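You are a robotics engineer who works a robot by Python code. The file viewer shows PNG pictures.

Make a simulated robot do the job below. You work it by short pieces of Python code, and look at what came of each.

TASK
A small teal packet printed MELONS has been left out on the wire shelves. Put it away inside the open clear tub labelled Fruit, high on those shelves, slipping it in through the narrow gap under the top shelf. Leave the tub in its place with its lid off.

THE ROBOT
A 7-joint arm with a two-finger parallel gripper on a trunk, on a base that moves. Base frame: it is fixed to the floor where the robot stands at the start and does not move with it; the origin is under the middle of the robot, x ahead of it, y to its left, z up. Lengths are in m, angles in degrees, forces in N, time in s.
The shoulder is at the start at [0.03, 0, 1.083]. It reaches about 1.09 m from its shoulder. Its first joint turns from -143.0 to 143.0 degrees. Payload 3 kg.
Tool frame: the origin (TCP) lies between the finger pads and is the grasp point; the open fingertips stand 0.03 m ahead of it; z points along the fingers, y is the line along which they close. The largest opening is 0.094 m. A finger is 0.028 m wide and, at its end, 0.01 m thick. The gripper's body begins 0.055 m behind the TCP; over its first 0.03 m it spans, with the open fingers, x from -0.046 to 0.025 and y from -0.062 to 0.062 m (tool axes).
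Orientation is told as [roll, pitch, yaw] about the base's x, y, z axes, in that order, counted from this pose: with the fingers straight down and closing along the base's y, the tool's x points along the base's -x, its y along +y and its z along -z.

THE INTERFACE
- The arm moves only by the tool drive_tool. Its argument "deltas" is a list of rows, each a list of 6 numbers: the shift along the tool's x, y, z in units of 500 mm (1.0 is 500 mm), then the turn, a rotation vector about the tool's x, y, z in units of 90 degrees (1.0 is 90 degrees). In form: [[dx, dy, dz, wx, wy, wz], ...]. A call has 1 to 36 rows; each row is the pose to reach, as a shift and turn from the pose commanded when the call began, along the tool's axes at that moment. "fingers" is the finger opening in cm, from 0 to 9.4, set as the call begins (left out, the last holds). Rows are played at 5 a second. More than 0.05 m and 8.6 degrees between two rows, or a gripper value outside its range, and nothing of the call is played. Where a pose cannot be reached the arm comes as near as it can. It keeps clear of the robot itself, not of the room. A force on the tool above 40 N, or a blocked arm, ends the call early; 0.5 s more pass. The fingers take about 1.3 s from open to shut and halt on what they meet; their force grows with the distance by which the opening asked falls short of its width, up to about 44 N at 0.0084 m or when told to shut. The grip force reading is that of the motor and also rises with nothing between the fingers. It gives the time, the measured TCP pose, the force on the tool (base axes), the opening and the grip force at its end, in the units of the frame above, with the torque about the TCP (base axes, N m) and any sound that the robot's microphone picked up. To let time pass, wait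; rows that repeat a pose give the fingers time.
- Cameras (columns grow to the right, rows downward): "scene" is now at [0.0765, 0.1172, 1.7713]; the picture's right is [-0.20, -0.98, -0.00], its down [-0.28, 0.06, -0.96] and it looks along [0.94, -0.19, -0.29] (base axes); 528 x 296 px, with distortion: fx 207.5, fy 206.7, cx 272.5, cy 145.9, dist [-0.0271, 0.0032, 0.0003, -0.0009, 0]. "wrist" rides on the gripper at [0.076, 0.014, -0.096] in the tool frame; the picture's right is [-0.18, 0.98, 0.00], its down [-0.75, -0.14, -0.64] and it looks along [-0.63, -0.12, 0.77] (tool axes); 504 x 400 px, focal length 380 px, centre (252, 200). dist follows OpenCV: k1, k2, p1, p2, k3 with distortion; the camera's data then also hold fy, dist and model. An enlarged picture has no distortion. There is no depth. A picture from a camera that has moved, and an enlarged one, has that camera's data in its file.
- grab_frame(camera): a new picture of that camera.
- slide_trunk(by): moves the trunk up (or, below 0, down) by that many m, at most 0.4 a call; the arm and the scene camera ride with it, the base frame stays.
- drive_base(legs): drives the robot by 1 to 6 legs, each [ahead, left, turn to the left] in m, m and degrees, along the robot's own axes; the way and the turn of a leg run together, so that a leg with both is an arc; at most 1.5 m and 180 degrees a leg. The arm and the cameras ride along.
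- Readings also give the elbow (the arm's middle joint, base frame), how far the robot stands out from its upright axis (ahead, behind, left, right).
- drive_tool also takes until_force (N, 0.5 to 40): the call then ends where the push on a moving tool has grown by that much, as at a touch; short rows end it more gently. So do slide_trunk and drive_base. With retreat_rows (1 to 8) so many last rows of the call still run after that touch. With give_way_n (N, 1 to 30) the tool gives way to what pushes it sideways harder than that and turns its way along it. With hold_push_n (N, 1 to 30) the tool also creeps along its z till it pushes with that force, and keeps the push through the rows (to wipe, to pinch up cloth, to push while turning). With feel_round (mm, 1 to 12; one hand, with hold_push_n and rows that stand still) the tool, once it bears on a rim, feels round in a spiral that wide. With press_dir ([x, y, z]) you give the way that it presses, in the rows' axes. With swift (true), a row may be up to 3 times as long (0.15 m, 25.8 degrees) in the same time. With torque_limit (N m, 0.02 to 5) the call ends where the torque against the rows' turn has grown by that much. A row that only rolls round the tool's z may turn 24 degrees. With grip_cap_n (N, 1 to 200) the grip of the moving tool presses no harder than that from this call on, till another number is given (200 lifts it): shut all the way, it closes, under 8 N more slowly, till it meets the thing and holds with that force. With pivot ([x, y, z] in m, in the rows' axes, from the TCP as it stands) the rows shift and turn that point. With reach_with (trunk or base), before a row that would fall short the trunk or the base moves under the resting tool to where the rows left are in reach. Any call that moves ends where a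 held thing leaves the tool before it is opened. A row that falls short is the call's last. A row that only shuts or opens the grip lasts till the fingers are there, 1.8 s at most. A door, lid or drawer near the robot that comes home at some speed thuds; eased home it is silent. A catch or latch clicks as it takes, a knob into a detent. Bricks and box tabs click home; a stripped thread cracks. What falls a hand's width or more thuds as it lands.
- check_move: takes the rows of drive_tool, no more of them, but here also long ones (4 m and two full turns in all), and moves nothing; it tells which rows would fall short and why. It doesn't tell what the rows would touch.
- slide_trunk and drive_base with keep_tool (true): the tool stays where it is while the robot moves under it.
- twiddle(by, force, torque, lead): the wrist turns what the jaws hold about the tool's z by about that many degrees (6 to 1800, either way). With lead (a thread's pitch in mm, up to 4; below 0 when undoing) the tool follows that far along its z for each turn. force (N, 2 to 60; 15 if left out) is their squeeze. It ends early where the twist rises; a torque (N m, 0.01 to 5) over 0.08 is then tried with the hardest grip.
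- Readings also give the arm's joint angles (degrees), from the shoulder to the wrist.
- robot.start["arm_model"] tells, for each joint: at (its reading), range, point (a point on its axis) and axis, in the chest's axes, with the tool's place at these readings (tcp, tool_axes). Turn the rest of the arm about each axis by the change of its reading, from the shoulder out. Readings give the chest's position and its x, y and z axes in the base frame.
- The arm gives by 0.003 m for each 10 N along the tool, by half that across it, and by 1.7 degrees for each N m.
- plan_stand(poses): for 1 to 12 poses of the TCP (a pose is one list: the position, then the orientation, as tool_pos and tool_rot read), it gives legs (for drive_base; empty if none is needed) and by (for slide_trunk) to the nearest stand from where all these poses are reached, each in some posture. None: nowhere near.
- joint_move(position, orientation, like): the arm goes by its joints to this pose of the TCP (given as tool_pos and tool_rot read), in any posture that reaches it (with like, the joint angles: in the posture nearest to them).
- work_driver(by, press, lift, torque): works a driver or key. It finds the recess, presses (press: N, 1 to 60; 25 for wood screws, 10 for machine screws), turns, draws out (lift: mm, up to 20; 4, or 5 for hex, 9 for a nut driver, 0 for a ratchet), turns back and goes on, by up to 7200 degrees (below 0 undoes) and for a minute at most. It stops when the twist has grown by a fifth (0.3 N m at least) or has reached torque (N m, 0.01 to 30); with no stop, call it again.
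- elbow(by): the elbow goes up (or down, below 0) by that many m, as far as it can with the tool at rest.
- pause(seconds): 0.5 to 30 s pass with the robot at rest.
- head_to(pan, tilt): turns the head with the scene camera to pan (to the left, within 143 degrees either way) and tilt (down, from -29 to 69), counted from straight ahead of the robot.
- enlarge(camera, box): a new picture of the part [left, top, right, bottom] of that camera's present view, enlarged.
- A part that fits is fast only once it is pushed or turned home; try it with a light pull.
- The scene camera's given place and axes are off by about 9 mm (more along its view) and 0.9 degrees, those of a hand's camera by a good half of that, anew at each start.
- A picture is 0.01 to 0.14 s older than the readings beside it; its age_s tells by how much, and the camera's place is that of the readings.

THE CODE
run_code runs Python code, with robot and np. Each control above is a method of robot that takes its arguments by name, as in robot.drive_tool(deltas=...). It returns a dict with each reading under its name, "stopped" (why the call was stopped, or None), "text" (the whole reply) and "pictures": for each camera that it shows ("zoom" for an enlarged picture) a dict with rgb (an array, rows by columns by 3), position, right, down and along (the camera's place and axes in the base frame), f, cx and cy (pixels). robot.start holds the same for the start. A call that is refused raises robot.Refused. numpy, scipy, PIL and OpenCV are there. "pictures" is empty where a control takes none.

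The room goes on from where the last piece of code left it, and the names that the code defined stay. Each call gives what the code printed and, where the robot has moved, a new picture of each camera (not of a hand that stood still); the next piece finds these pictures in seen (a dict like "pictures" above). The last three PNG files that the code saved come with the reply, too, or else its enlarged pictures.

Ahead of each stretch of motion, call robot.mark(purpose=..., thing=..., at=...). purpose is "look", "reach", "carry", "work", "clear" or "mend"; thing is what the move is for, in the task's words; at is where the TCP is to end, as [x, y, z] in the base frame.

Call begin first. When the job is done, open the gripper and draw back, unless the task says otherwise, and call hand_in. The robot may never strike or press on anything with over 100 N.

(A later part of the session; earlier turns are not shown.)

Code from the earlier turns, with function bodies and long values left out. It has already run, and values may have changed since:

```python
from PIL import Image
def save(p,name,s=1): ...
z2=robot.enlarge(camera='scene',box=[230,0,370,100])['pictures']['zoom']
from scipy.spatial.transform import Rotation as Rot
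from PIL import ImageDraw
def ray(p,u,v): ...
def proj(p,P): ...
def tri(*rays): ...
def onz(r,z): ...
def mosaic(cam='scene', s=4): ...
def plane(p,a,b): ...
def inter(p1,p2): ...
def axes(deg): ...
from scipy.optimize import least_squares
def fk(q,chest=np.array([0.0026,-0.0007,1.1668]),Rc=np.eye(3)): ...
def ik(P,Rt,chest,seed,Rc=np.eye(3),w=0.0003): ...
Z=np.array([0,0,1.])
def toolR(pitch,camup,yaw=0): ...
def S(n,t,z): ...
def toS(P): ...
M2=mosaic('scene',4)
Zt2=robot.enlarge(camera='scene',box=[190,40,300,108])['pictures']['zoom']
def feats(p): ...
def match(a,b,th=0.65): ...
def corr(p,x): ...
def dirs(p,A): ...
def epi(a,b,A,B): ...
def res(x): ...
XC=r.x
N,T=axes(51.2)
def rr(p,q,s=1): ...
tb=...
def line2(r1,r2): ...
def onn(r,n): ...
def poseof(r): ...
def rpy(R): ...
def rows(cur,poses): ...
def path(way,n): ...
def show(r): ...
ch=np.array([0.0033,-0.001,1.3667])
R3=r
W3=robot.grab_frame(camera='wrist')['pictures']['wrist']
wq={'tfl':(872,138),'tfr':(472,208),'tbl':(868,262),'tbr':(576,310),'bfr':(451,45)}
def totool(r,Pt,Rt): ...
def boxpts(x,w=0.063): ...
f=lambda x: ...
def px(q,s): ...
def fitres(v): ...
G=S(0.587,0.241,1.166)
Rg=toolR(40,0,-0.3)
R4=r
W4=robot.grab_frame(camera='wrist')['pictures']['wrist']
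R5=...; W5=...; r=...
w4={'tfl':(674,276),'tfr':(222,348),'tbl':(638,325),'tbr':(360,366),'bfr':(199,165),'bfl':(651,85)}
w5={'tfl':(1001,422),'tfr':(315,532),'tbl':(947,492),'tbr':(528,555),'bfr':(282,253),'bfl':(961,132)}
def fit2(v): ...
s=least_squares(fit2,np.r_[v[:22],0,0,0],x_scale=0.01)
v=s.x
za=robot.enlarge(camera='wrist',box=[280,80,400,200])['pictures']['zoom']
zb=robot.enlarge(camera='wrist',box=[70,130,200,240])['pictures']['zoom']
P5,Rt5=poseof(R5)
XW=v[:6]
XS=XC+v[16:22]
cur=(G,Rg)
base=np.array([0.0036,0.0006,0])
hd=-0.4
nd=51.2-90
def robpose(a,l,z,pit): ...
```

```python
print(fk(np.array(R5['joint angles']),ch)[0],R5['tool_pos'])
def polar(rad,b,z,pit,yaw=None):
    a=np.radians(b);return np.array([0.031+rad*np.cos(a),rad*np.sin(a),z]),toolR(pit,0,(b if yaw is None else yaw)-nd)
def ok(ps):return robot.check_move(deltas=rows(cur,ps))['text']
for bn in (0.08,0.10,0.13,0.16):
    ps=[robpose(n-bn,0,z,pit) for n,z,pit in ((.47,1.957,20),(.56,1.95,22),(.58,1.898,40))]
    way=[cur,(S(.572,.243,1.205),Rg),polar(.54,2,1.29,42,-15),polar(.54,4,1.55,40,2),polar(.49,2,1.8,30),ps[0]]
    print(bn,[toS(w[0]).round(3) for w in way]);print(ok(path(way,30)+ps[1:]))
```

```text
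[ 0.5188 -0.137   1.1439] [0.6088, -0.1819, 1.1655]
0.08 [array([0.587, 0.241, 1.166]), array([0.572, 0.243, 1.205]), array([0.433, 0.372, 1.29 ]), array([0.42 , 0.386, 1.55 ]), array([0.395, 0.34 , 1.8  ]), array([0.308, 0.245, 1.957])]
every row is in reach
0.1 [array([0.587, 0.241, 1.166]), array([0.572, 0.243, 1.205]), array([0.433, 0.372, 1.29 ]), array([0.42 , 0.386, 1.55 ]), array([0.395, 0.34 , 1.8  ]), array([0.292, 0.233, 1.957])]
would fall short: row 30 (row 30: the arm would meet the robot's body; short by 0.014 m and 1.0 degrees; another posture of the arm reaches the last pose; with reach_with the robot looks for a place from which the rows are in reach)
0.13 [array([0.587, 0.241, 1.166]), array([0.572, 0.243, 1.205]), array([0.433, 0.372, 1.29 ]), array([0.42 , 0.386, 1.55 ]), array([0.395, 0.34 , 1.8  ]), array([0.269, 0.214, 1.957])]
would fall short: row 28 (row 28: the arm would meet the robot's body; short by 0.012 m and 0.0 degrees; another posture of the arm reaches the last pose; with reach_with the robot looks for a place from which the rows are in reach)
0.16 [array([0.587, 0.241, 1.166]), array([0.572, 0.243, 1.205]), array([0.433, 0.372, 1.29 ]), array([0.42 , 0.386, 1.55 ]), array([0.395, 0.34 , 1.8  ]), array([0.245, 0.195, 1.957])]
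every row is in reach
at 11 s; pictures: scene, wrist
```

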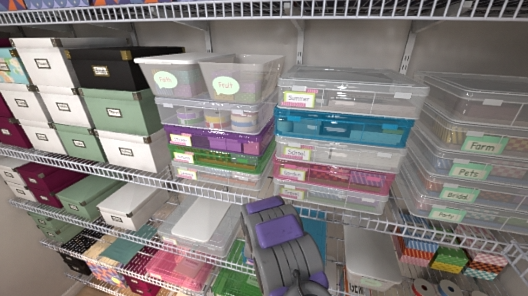

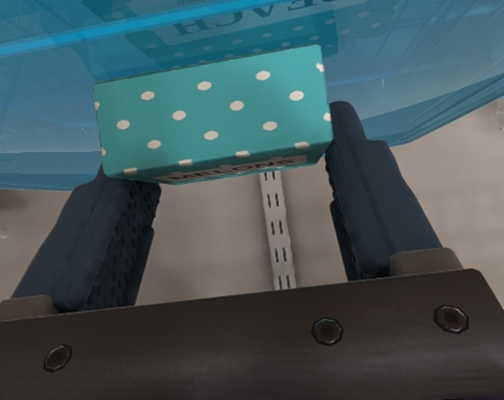

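```python
tt=0.342
for dn,dt in ((0,0),(0.0,0.1),(0.04,0.1),(0.04,0.2),(0.08,0.1),(0.08,0.2),(0.0,0.33),(0.04,0.33)):
    ps=[(S(n-dn,tt-dt,z),toolR(pit,0)) for n,z,pit in ((.46,1.957,20),(.56,1.95,22),(.58,1.898,40))]
    way=[cur,(S(.572,.243,1.205),Rg),polar(.54,2,1.29,42,-15),polar(.54,4,1.55,40,-5),polar(.49,2,1.8,30,-20),ps[0]]
    print(dn,dt,ok(path(way,28)+path(ps,8)))
ps=[(S(n,tt,z),toolR(pit,0)) for n,z,pit in ((.46,1.957,20),(.56,1.95,22),(.58,1.898,40))]
print(robot.plan_stand(poses=[list(map(float,np.r_[p,rpy(R)])) for p,R in ps])['text'])
```

```text
0 0 would fall short: row 28, 29, 30, 31, 32, 33, 34, 35, 36 (row 28: the arm can't take that pose from this posture; short by 0.011 m and 1.0 degrees; no clear posture reaches the last pose from here; it does with the base 0.2 m ahead and 0.0 to the left; it does with the tool turned by [-3.0, -25.0, 16.0] degrees about the base axes; with reach_with the robot looks for a place from which the rows are in reach)
0.0 0.1 would fall short: row 32, 33, 34, 35, 36 (row 32: the arm can't take that pose from this posture; short by 0.02 m and 1.0 degrees; no clear posture reaches the last pose from here; it does with the base 0.1 m ahead and 0.0 to the left; it does with the tool turned by [-9.0, -12.0, 0.0] degrees about the base axes; with reach_with the robot looks for a place from which the rows are in reach)
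0.04 0.1 would fall short: row 33, 34, 35, 36 (row 33: the arm can't take that pose from this posture; short by 0.006 m and 3.0 degrees; no clear posture reaches the last pose from here; it does with the base 0.1 m ahead and 0.0 to the left; it does with the tool turned by [-1.0, -13.0, 8.0] degrees about the base axes; with reach_with the robot looks for a place from which the rows are in reach)
0.04 0.2 would fall short: row 35, 36 (row 35: joint 6 at its end (1 is at the shoulder); short by 0.006 m and 2.0 degrees; no clear posture reaches the last pose from here; it does with the base 0.1 m ahead and 0.0 to the left; it does with the tool turned by [7.0, -6.0, 11.0] degrees about the base axes; with reach_with the robot looks for a place from which the rows are in reach)
0.08 0.1 would fall short: row 34, 35, 36 (row 34: the arm can't take that pose from this posture; short by 0.007 m and 3.0 degrees; no clear posture reaches the last pose from here; it does with the base 0.1 m ahead and 0.0 to the left; it does with the tool turned by [7.0, -6.0, 11.0] degrees about the base axes; with reach_with the robot looks for a place from which the rows are in reach)
0.08 0.2 every row is in reach
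0.0 0.33 would fall short: row 34, 35, 36 (row 34: the arm can't take that pose from this posture; short by 0.007 m and 2.0 degrees; no clear posture reaches the last pose from here; it does with the base 0.1 m ahead and 0.0 to the left; it does with the tool turned by [-1.0, -13.0, 8.0] degrees about the base axes; with reach_with the robot looks for a place from which the rows are in reach)
0.04 0.33 every row is in reach
legs: [[0.225, 0.0, 0.0]]
by: 0.0
at 11 s; pictures: scene, wrist
```

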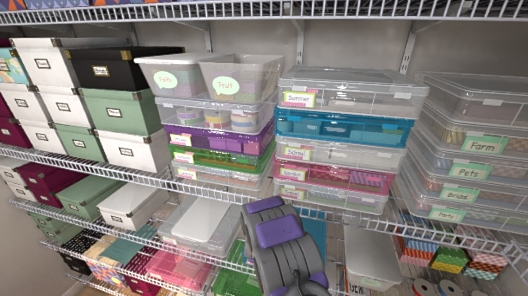

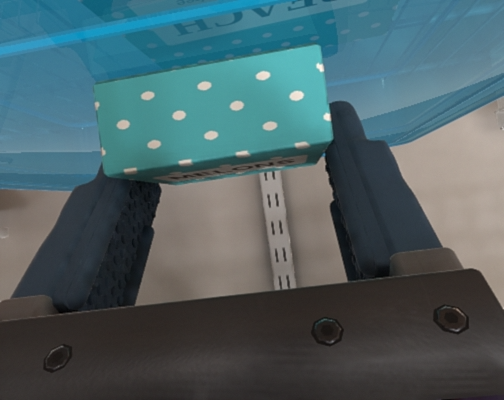

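```python
def lift(y1,y2,y3,n=0.395,t=0.38):
    return [cur,(S(.574,.243,1.20),Rg),(S(.43,.35,1.28),toolR(40,0,y1)),(S(n,t,1.55),toolR(38,0,y2)),(S(n,t-0.02,1.8),toolR(28,0,y3)),(S(.42,tt,1.955),toolR(20,0))]
for ys in ((0,0,0),(15,30,18),(22,45,25,0.39,0.42)):
    pl=path(lift(*ys),27)
    for dn,dt in ((0.1,0.25),(0.08,0.33)):
        sh=S(dn,dt,0)
        ps=[pl[-1],(pl[-1][0]-sh/2,pl[-1][1]),(pl[-1][0]-sh,pl[-1][1])]+[(S(n,tt,z)-sh,toolR(pit,0)) for n,z,pit in ((.49,1.955,20),(.56,1.95,22),(.58,1.92,33),(.585,1.895,41))]
        c=robot.check_move(deltas=rows(cur,pl+ps[1:]));print(ys,dn,dt,c['text'])
print(c.keys())
```

```text
(0, 0, 0) 0.1 0.25 every row is in reach
(0, 0, 0) 0.08 0.33 every row is in reach
(15, 30, 18) 0.1 0.25 every row is in reach
(15, 30, 18) 0.08 0.33 every row is in reach
(22, 45, 25, 0.39, 0.42) 0.1 0.25 every row is in reach
(22, 45, 25, 0.39, 0.42) 0.08 0.33 every row is in reach
dict_keys(['stopped', 'text', 'every row is in reach', 'pictures'])
at 11 s; pictures: scene, wrist
```

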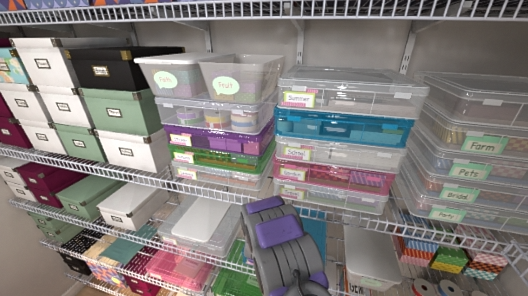

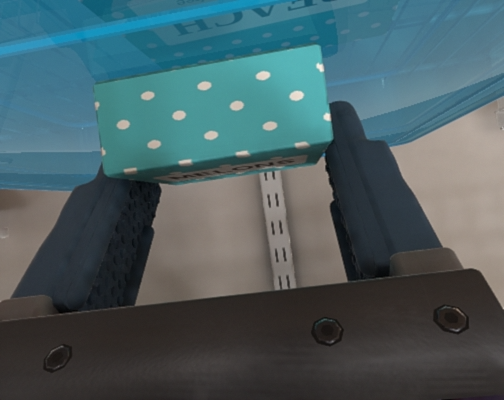

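```python
way=lift(12,24,15)
pl=path(way,30)
print(max(np.linalg.norm(pl[i+1][0]-pl[i][0]) for i in range(29)))
c=robot.check_move(deltas=rows(cur,pl));print(c['text'])
if 'every row' in c['text']:
    robot.mark(purpose='carry',thing='MELONS packet',at=pl[-1][0].tolist())
    r=robot.drive_tool(deltas=rows(cur,pl));show(r);R6=r;cmd=pl[-1];print(r['text'])
    W6=robot.grab_frame(camera='wrist')['pictures']['wrist'];save(W6,'w6.png',3)
```

```text
0.04529832011909542
every row is in reach
stopped None | TCP(n,t,z) [0.4214 0.3431 1.955 ] rot [0.6, -69.7, -39.5] elbow [0.1045 0.2483 1.8511] F [-0.5, 0.7, -0.4] open 0.0643 16.0 q [-35.8, 10.7, 1.6, -1.9, 112.4, -33.1, -156.7] trunk [-0.374, 0.016]
time: 18.7
tool_pos: [0.5434, 0.0034, 1.955]
tool_rot: [0.6, -69.7, -39.5]
ft_force: [-0.5, 0.7, -0.4]
wrist_torque: [-0.01, -0.05, 0.0]
opening: 0.0643
gripper_force: 16.0
joint angles: [-35.8, 10.7, 1.6, -1.9, 112.4, -33.1, -156.7]
elbow: [0.237, 0.128, 1.8511]
joints allow a turn about the tool's z of: [330.0, -20.0]
trunk travel left (down, up): [-0.374, 0.016]
robot x, y, heading: [0.0036, 0.0006, -0.4]
stands out: [0.594, 0.282, 0.254, 0.254]
chest position: [0.003, 0.0034, 1.3675]
chest axes: [[1.0, 0.0, -0.002], [-0.0001, 1.0, -0.0018], [0.002, 0.0018, 1.0]]
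head pan, tilt: [-24.9, 26.9]
at 19 s; pictures: scene, wrist, w6.png
```

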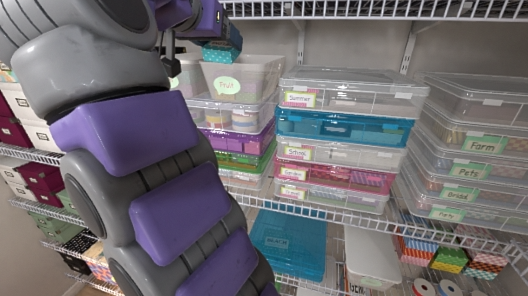

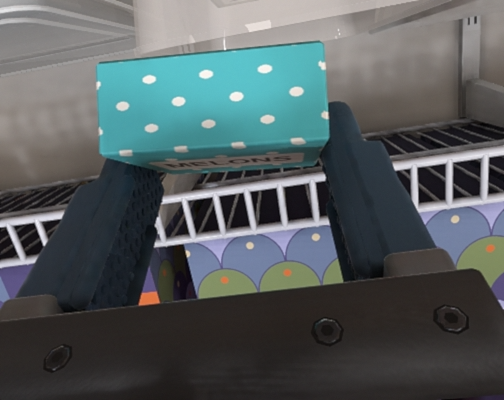

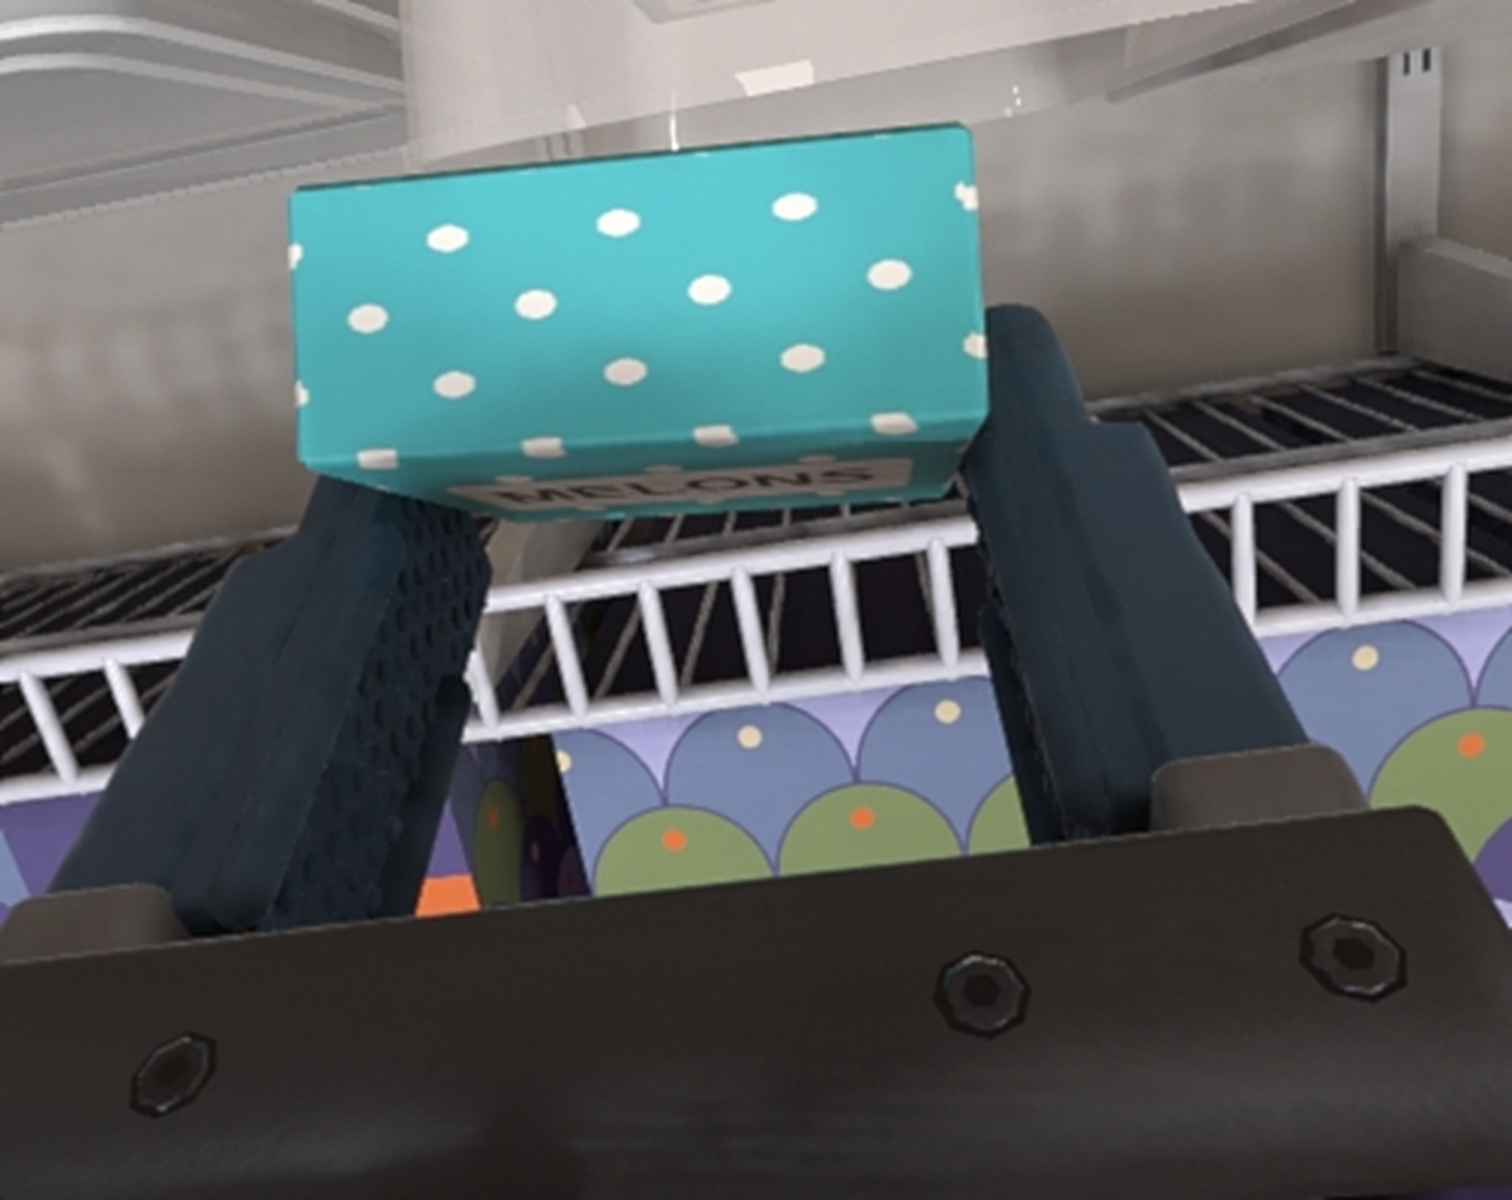

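```python
Z6=robot.enlarge(camera='scene',box=[150,0,300,105])['pictures']['zoom'];save(Z6,'z6.png',3)
Z6b=robot.enlarge(camera='scene',box=[185,18,260,70])['pictures']['zoom'];save(Z6b,'z6b.png',2)
w6={'tfl':(989,412),'tfr':(299,466),'tbl':(945,497),'tbr':(510,521),'bfr':(289,189),'bfl':(970,122)}
def fitbox(Wp,pts,s,x0,extra=None):
    def B(x):
        R=Rot.from_rotvec(x[3]*N+x[4]*T+x[5]*Z).as_matrix();c=S(*x[:3])
        return {a+b+cc:c+R@(Z*.013*(1 if a=='t' else -1)+N*.0315*(1 if b=='b' else -1)+T*.0315*(1 if cc=='l' else -1)) for a in 'tb' for b in 'fb' for cc in 'lr'}
    Wc=corr(Wp,XW)
    r=least_squares(lambda x:np.concatenate([proj(Wc,B(x)[k])-px(q,s) for k,q in pts.items()]),np.r_[x0,0,0,0])
    print('centre',r.x[:3],'rot(n,t,z)',np.degrees(r.x[3:]).round(1),'res',r.fun.round(1));return B(r.x)
for Rr,Wp,pts in ((R5,W5,w5),(R6,W6,w6)):
    P,R=poseof(Rr);B=fitbox(Wp,pts,3,toS(P)+[.015,0,-.02])
    print({k:(R.T@(p-P)).round(4).tolist() for k,p in B.items()})
Wc=corr(W6,XW);c2=corr(M2,XS)
print('lip',line2(rr(corr(z2,XS),(200,27),2),rr(Wc,(750,560),3)))
print('rim',line2(rr(corr(z2,XS),(450,195),2),rr(Wc,(775,92),3)))
print('rim(scene)',line2(rr(corr(z2,XS),(450,195),2),rr(corr(Zt2,XS),(600,308),3)))
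print('rim right edge',toS(onn(rr(Wc,(404,150),3),.555)))
for k,(a,b) in tb.items():
    P,e=tri(rr(corr(z2,XS),a,2),rr(corr(Zt2,XS),b,3));print(k,toS(P))
```

```text
centre [0.6    0.2382 1.1415] rot(n,t,z) [-0.4  0.2 -1.1] res [ 0.1  0.7  1.1 -0.7  1.2 -0.  -1.4  0.2 -0.5  0.2 -0.6 -0.3]
{'tfl': [0.0211, 0.0306, -0.0077], 'tfr': [0.0212, -0.0324, -0.0086], 'tbl': [-0.0194, 0.0298, 0.0406], 'tbr': [-0.0192, -0.0332, 0.0397], 'bfl': [0.041, 0.0304, 0.009], 'bfr': [0.0411, -0.0326, 0.0081], 'bbl': [0.0006, 0.0296, 0.0573], 'bbr': [0.0007, -0.0334, 0.0564]}
centre [0.4414 0.341  1.9343] rot(n,t,z) [  4.6 -21.1  -0.3] res [-0.2  0.9  0.5 -0.3 -0.8 -0.6  0.8  1.  -0.5 -0.4  0.1 -0.4]
{'tfl': [0.0214, 0.0287, -0.0074], 'tfr': [0.0256, -0.0341, -0.0051], 'tbl': [-0.0202, 0.0277, 0.0399], 'tbr': [-0.016, -0.0351, 0.0422], 'bfl': [0.0409, 0.0307, 0.0097], 'bfr': [0.0451, -0.0321, 0.0121], 'bbl': [-0.0007, 0.0297, 0.057], 'bbr': [0.0035, -0.0331, 0.0594]}
lip (array([0.5924, 0.5518, 2.0045]), array([0.5924, 0.3265, 2.0045]))
rim (array([0.5324, 0.3787, 1.8988]), array([0.5324, 0.3533, 1.8988]))
rim(scene) (array([0.5268, 0.3762, 1.8975]), array([0.5268, 0.3619, 1.8975]))
rim right edge [0.555  0.2751 1.8947]
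labeltip [0.5417 0.4177 1.8068]
rimL [0.5351 0.4637 1.8969]
lemonTFR [0.5607 0.3094 1.8413]
greenBFR [0.5629 0.3094 1.7883]
greenBFL [0.559  0.3708 1.7886]
melTFL [0.5588 0.4387 1.868 ]
lemonTBR [0.6215 0.3085 1.8413]
at 19 s; pictures: z6.png, z6b.png
```

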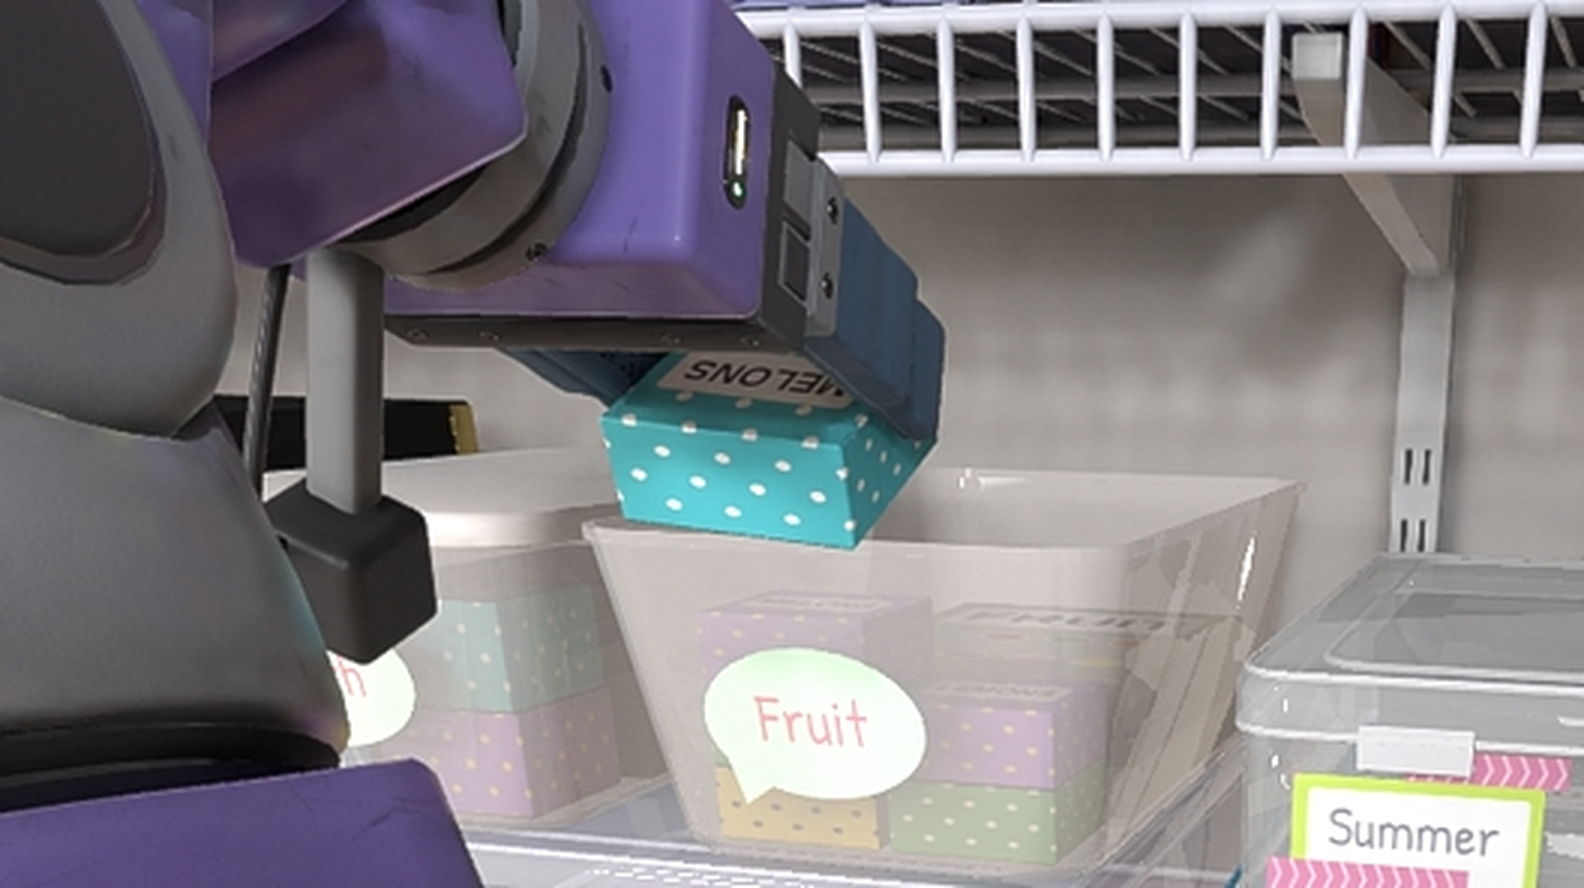

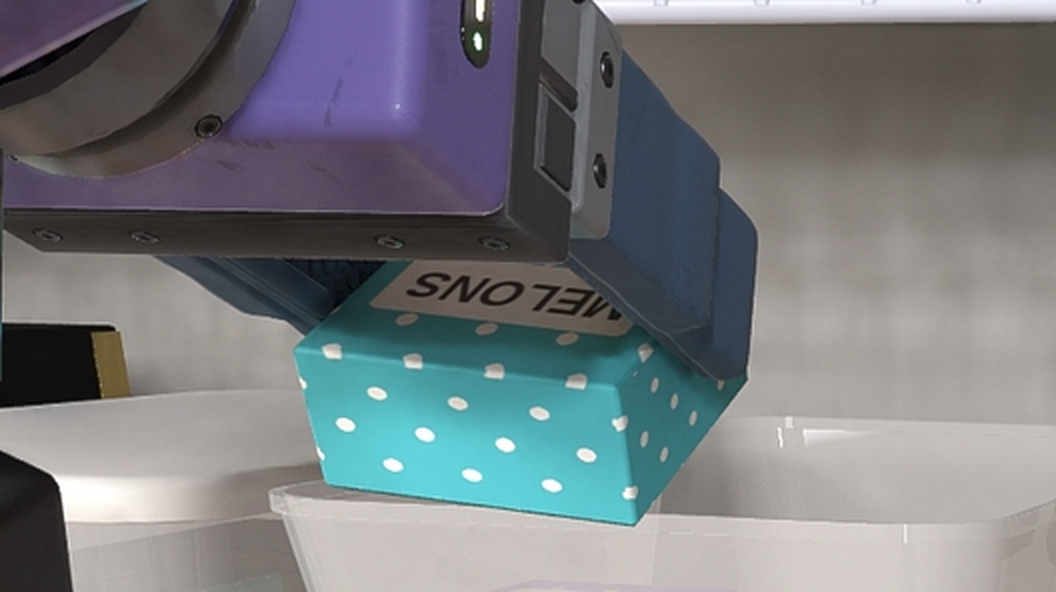

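```python
cur=cmd;tt=0.338
for dn,dt in ((0.08,0.22),(0.1,0.22),(0.1,0.25),(0.09,0.28),(0.08,0.33),(0.11,0.18)):
    sh=S(dn,dt,0)
    ps=[(cur[0]-sh*k/8,cur[1]) for k in range(1,9)]
    ps+=path([ps[-1]]+[(S(n,tt,z)-sh,toolR(pit,0)) for n,z,pit in ((.49,1.963,20),(.565,1.958,22),(.58,1.925,33),(.59,1.895,42))],14)
    print(dn,dt,ok(ps))
robot.mark(purpose='look',thing='floor on the way to the Fruit tub',at=cur[0].tolist())
r=robot.head_to(pan=45,tilt=66);show(r)
F7=robot.grab_frame(camera='scene')['pictures']['scene']
im=Image.fromarray(F7['rgb']).resize((1584,888),Image.LANCZOS);d=ImageDraw.Draw(im)
c=S(.1,.25,0)
d.line([tuple(proj(F7,c+0.28*np.array([np.cos(a),np.sin(a),0]))*3) for a in np.linspace(0,2*np.pi,40)],fill='red',width=2)
im.save('f7.png')
```

```text
0.08 0.22 every row is in reach
0.1 0.22 would fall short: row 8 (row 8: the arm would meet the robot's body; short by 0.031 m and 0.0 degrees; another posture of the arm reaches the last pose; with reach_with the robot looks for a place from which the rows are in reach)
0.1 0.25 would fall short: row 7 (row 7: the arm would meet the robot's body; short by 0.02 m and 0.0 degrees; another posture of the arm reaches the last pose; with reach_with the robot looks for a place from which the rows are in reach)
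0.09 0.28 every row is in reach
0.08 0.33 every row is in reach
0.11 0.18 would fall short: row 8 (row 8: the arm would meet the robot's body; short by 0.026 m and 0.0 degrees; another posture of the arm reaches the last pose; with reach_with the robot looks for a place from which the rows are in reach)
stopped None | TCP(n,t,z) [0.4212 0.3425 1.9553] rot [0.6, -69.8, -39.6] elbow [0.1045 0.2483 1.8511] F [-1.1, 0.1, 0.2] open 0.0643 15.8 q [-35.6, 10.7, 1.5, -1.9, 112.5, -33.1, -156.6] trunk [-0.374, 0.016]
at 21 s; pictures: scene, wrist, f7.png
```

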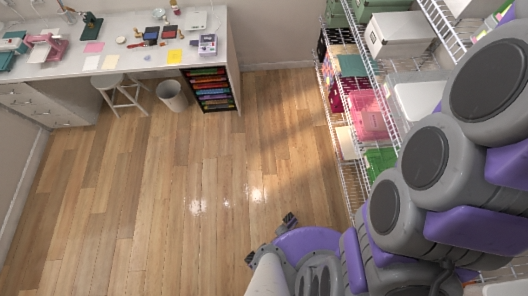

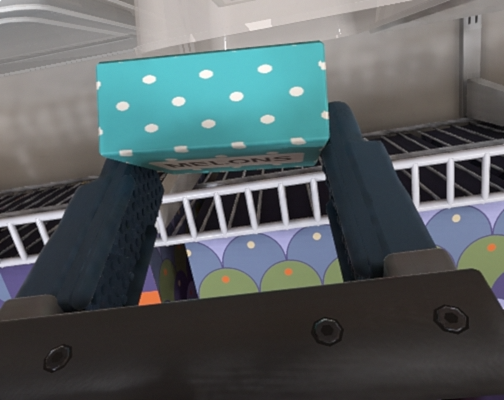

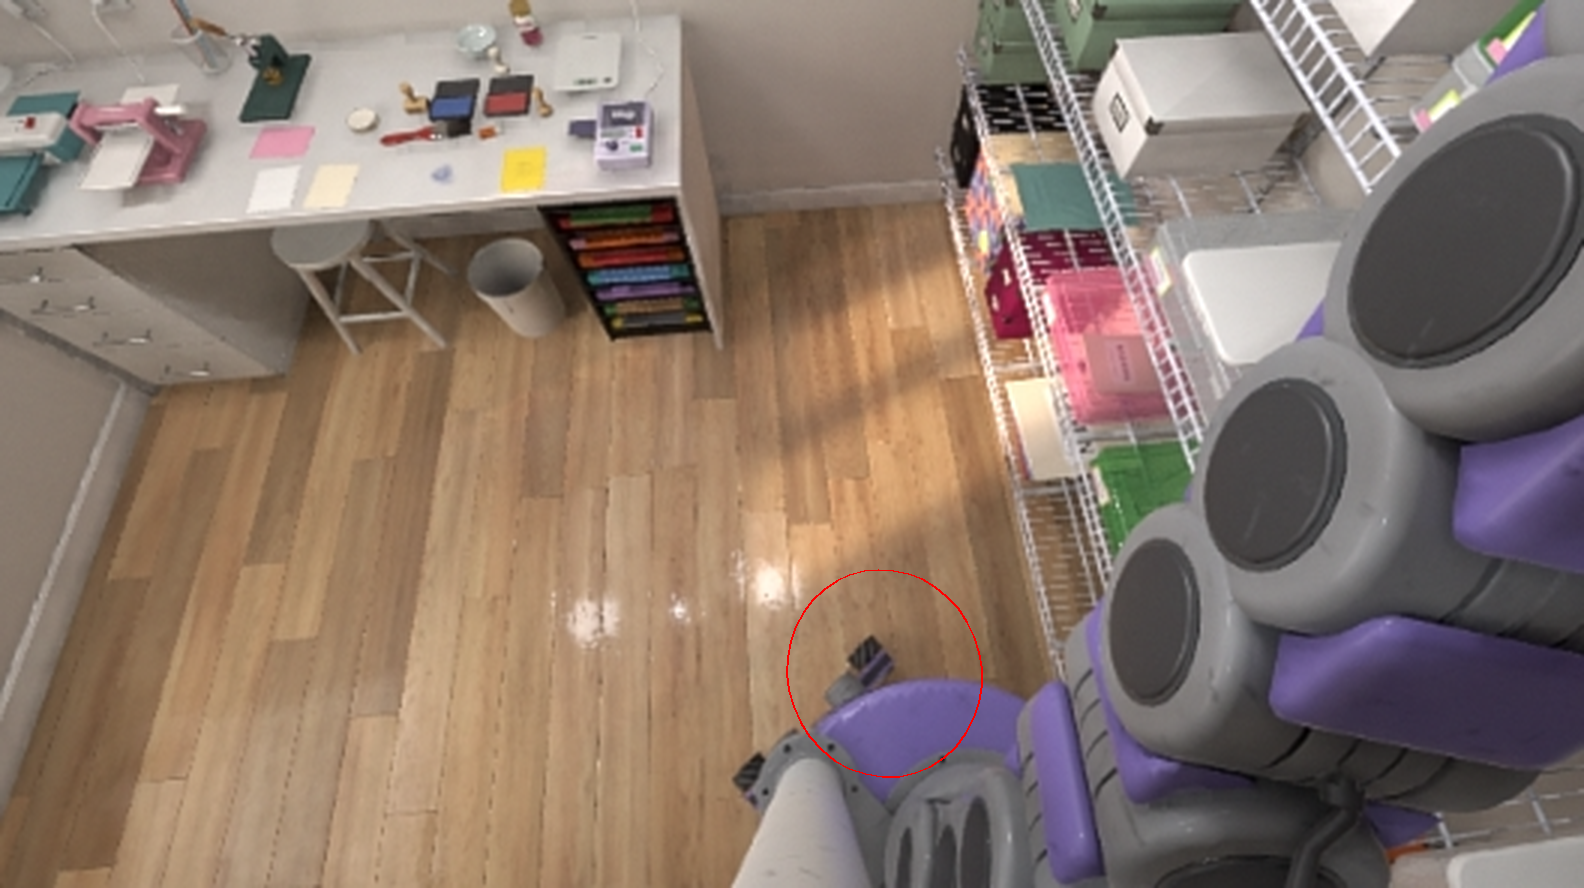

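```python
for dn,dt in ((0.08,0.26),(0.09,0.30),(0.08,0.33),(0.1,0.35),(0.08,0.38),(0.1,0.42),(0.1,0.46)):
    sh=S(dn,dt,0)
    ps=[(cur[0]-sh*k/12,cur[1]) for k in range(1,13)]
    ps+=path([ps[-1]]+[(S(n,tt,z)-sh,toolR(pit,0)) for n,z,pit in ((.49,1.963,20),(.565,1.958,22),(.58,1.925,33),(.585,1.895,42))],12)
    ps+=[(S(n,tt,z)-sh,toolR(pit,0)) for n,z,pit in ((.56,1.925,38),(.52,1.945,35),(.47,1.95,35),(.43,1.95,35),(.5,1.95,35),(.6,1.9,42),(.62,1.9,42),(.64,1.9,42))]
    print(dn,dt,ok(ps)[:200])
```

```text
0.08 0.26 would fall short: row 23, 24, 25, 30, 31, 32 (row 23: joint 7 at its end (1 is at the shoulder); short by 0.008 m and 3.0 degrees; no clear posture reaches the last pose from here; it does with the ba
0.09 0.3 would fall short: row 31, 32 (row 31: joint 6, 7 at its end (1 is at the shoulder); short by 0.009 m and 0.0 degrees; no clear posture reaches the last pose from here; it does with the base 0.1 m ahea
0.08 0.33 would fall short: row 30, 31, 32 (row 30: joint 6, 7 at its end (1 is at the shoulder); short by 0.009 m and 1.0 degrees; no clear posture reaches the last pose from here; it does with the base 0.1 m 
0.1 0.35 would fall short: row 31, 32 (row 31: joint 6, 7 at its end (1 is at the shoulder); short by 0.014 m and 0.0 degrees; no clear posture reaches the last pose from here; it does with the base 0.1 m ahea
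0.08 0.38 would fall short: row 25, 30, 31, 32 (row 25: joint 6, 7 at its end (1 is at the shoulder); short by 0.012 m and 1.0 degrees; no clear posture reaches the last pose from here; it does with the base 0.
0.1 0.42 would fall short: row 24, 25, 30, 31, 32 (row 24: joint 6, 7 at its end (1 is at the shoulder); short by 0.005 m and 2.0 degrees; no clear posture reaches the last pose from here; it does with the bas
0.1 0.46 would fall short: row 21, 22, 23, 24, 25, 26, 27, 28, 29, 30, 31, 32 (row 21: joint 6, 7 at its end (1 is at the shoulder); short by 0.016 m and 4.0 degrees; no clear posture reaches the last pose fro
at 21 s; pictures: scene, wrist
```

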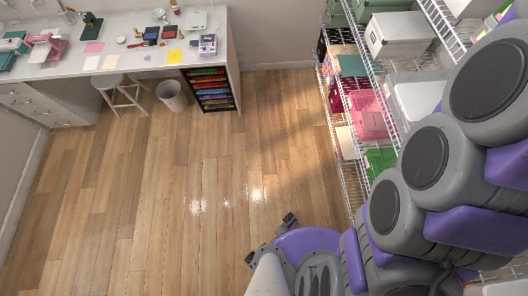

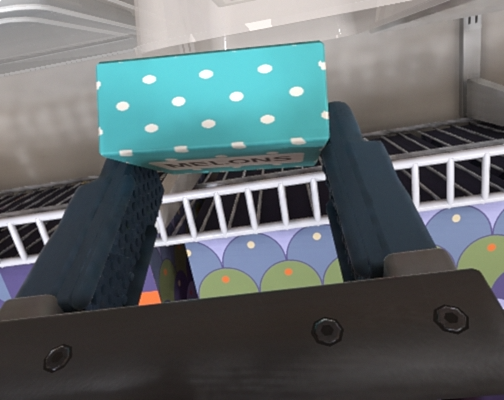

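```python
for dn,dt in ((0.10,0.30),(0.11,0.31),(0.11,0.33),(0.12,0.33),(0.13,0.34)):
    sh=S(dn,dt,0)
    ps=[(cur[0]-sh*k/12,cur[1]) for k in range(1,13)]
    ps+=path([ps[-1]]+[(S(n,tt,z)-sh,toolR(pit,0)) for n,z,pit in ((.49,1.963,20),(.565,1.958,22),(.58,1.925,33),(.585,1.895,42))],12)
    ps+=[(S(n,tt,z)-sh,toolR(pit,0)) for n,z,pit in ((.56,1.925,38),(.52,1.945,35),(.47,1.95,35),(.43,1.95,35),(.5,1.95,35),(.6,1.9,42),(.62,1.9,42),(.64,1.9,42))]
    print(dn,dt,ok(ps)[:200])
```

```text
0.1 0.3 would fall short: row 32 (row 32: joint 6, 7 at its end (1 is at the shoulder); short by 0.019 m and 0.0 degrees; no clear posture reaches the last pose from here; it does with the base 0.1 m ahead an
0.11 0.31 would fall short: row 32 (row 32: joint 6, 7 at its end (1 is at the shoulder); short by 0.01 m and 0.0 degrees; another posture of the arm reaches the last pose; with reach_with the robot looks for a
0.11 0.33 would fall short: row 32 (row 32: joint 6, 7 at its end (1 is at the shoulder); short by 0.016 m and 0.0 degrees; another posture of the arm reaches the last pose; with reach_with the robot looks for 
0.12 0.33 would fall short: row 32 (row 32: joint 6, 7 at its end (1 is at the shoulder); short by 0.005 m and 0.0 degrees; another posture of the arm reaches the last pose; with reach_with the robot looks for 
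0.13 0.34 every row is in reach
at 21 s; pictures: scene, wrist
```

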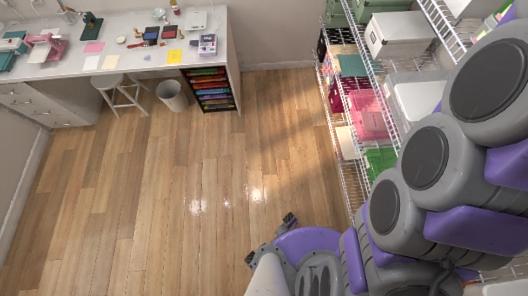

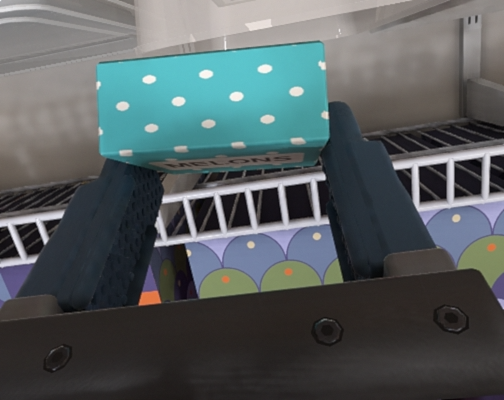

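```python
print('wheel',onz(rr(F7,(872,637),3),0.07),onz(rr(F7,(893,660),3),0.07))
sh=Rot.from_euler('z',0.4,degrees=True).apply(S(0.10,0.31,0))
robot.mark(purpose='carry',thing='MELONS packet',at=cur[0].tolist())
r=robot.drive_base(legs=[[float(sh[0]),float(sh[1]),0]],keep_tool=True);show(r);print(r['text']);R8=r
if r['stopped'] is None:
    robot.mark(purpose='look',thing='Fruit tub',at=cur[0].tolist())
    r=robot.head_to(pan=-35,tilt=12);show(r);R8=r
W8=robot.grab_frame(camera='wrist')['pictures']['wrist'];save(W8,'w8.png',3)
S8=robot.grab_frame(camera='scene')['pictures']['scene'];save(S8,'s8.png',3)
```

```text
wheel [0.2616 0.2181 0.07  ] [0.2576 0.1346 0.07  ]
stopped None | TCP(n,t,z) [0.4219 0.3394 1.9553] rot [0.6, -70.0, -39.5] elbow [0.1144 0.2005 1.8732] F [0.2, -0.2, -0.2] open 0.0643 16.7 q [-43.4, -10.0, 1.5, 16.7, 105.4, -33.5, -142.9] trunk [-0.375, 0.015]
time: 27.4
tool_pos: [0.5415, 0.0001, 1.9553]
tool_rot: [0.6, -70.0, -39.5]
ft_force: [0.2, -0.2, -0.2]
wrist_torque: [0.01, 0.03, 0.0]
opening: 0.0643
gripper_force: 16.7
joint angles: [-43.4, -10.0, 1.5, 16.7, 105.4, -33.5, -142.9]
elbow: [0.2148, 0.0846, 1.8732]
trunk travel left (down, up): [-0.375, 0.015]
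robot x, y, heading: [0.2711, 0.1798, -0.2]
stands out: [0.322, 0.287, 0.26, 0.261]
chest position: [0.2708, 0.1797, 1.367]
chest axes: [[1.0, 0.0, -0.0006], [0.0, 1.0, 0.0], [0.0006, 0.0, 1.0]]
head pan, tilt: [44.9, 66.1]
stopped None | TCP(n,t,z) [0.4216 0.3374 1.9558] rot [0.7, -69.8, -39.6] elbow [0.1144 0.2005 1.8732] F [-0.2, 0.3, 0.6] open 0.0643 15.7 q [-43.4, -10.0, 1.5, 16.7, 105.4, -33.5, -142.8] trunk [-0.375, 0.015]
at 29 s; pictures: scene, wrist, w8.png, s8.png
```

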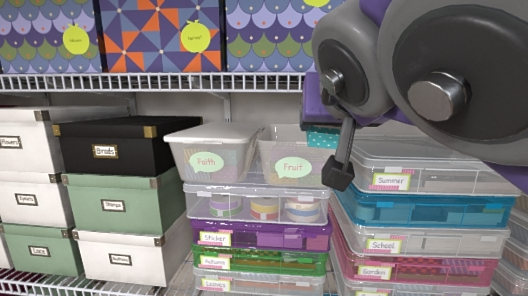

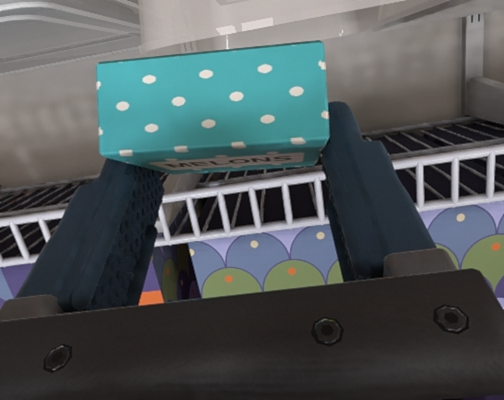

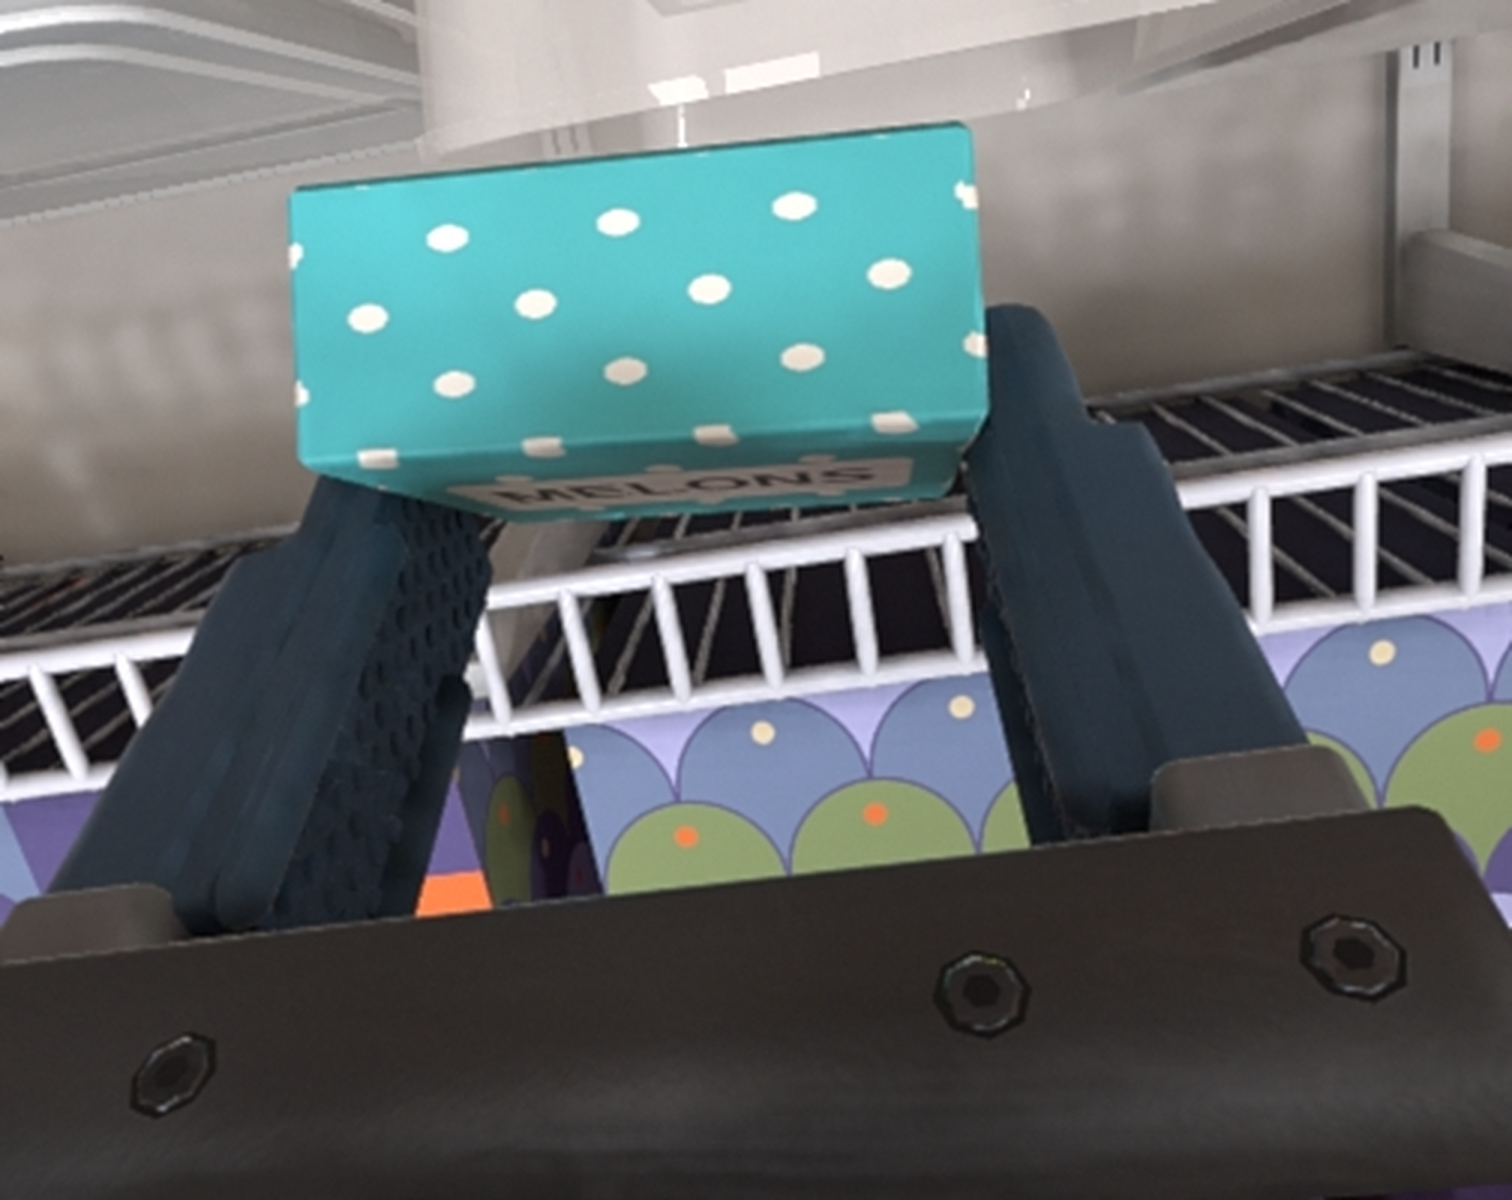

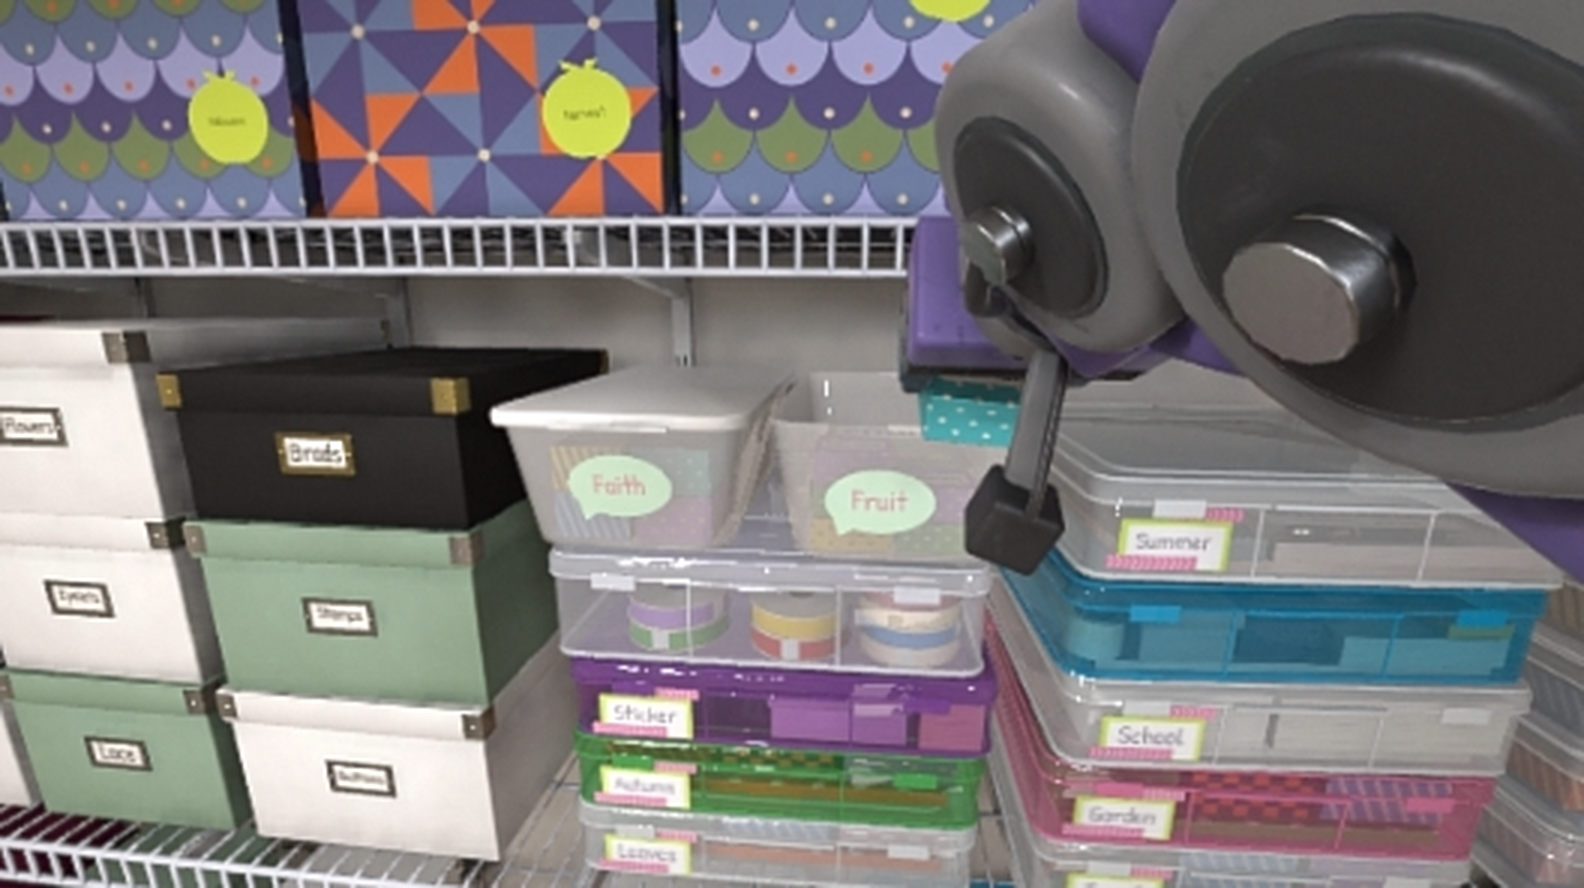

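```python
Z8=robot.enlarge(camera='scene',box=[245,118,355,190])['pictures']['zoom'];c8=corr(Z8,XS)
im=Image.fromarray(Z8['rgb']).resize((1584,888),Image.LANCZOS);d=ImageDraw.Draw(im)
TB={}
for k,(a,b) in tb.items():
    P,e=tri(rr(corr(z2,XS),a,2),rr(corr(Zt2,XS),b,3));TB[k]=P;u=(proj(c8,P)+.5)*3-.5;d.ellipse([u[0]-3,u[1]-3,u[0]+3,u[1]+3],outline='red');print(k,u.round())
im.save('z8.png')
for a,b in (((685,836),(790,157)),((875,813),(717,156))):
    pass
print('dot',[toS(tri(rr(corr(W8,XW),(1487,740),3),rr(corr(S8,XS),q,3))[0]) for q in ((866,155),(790,157),(717,156))])
```

```text
labeltip [541. 749.]
rimL [291. 277.]
lemonTFR [1122.  561.]
greenBFR [1101.  820.]
greenBFL [784. 814.]
melTFL [440. 407.]
lemonTBR [1073.  477.]
dot [array([0.4594, 0.4232, 2.0348]), array([0.5352, 0.4675, 2.064 ]), array([0.6176, 0.5233, 2.0973])]
at 29 s; pictures: z8.png
```

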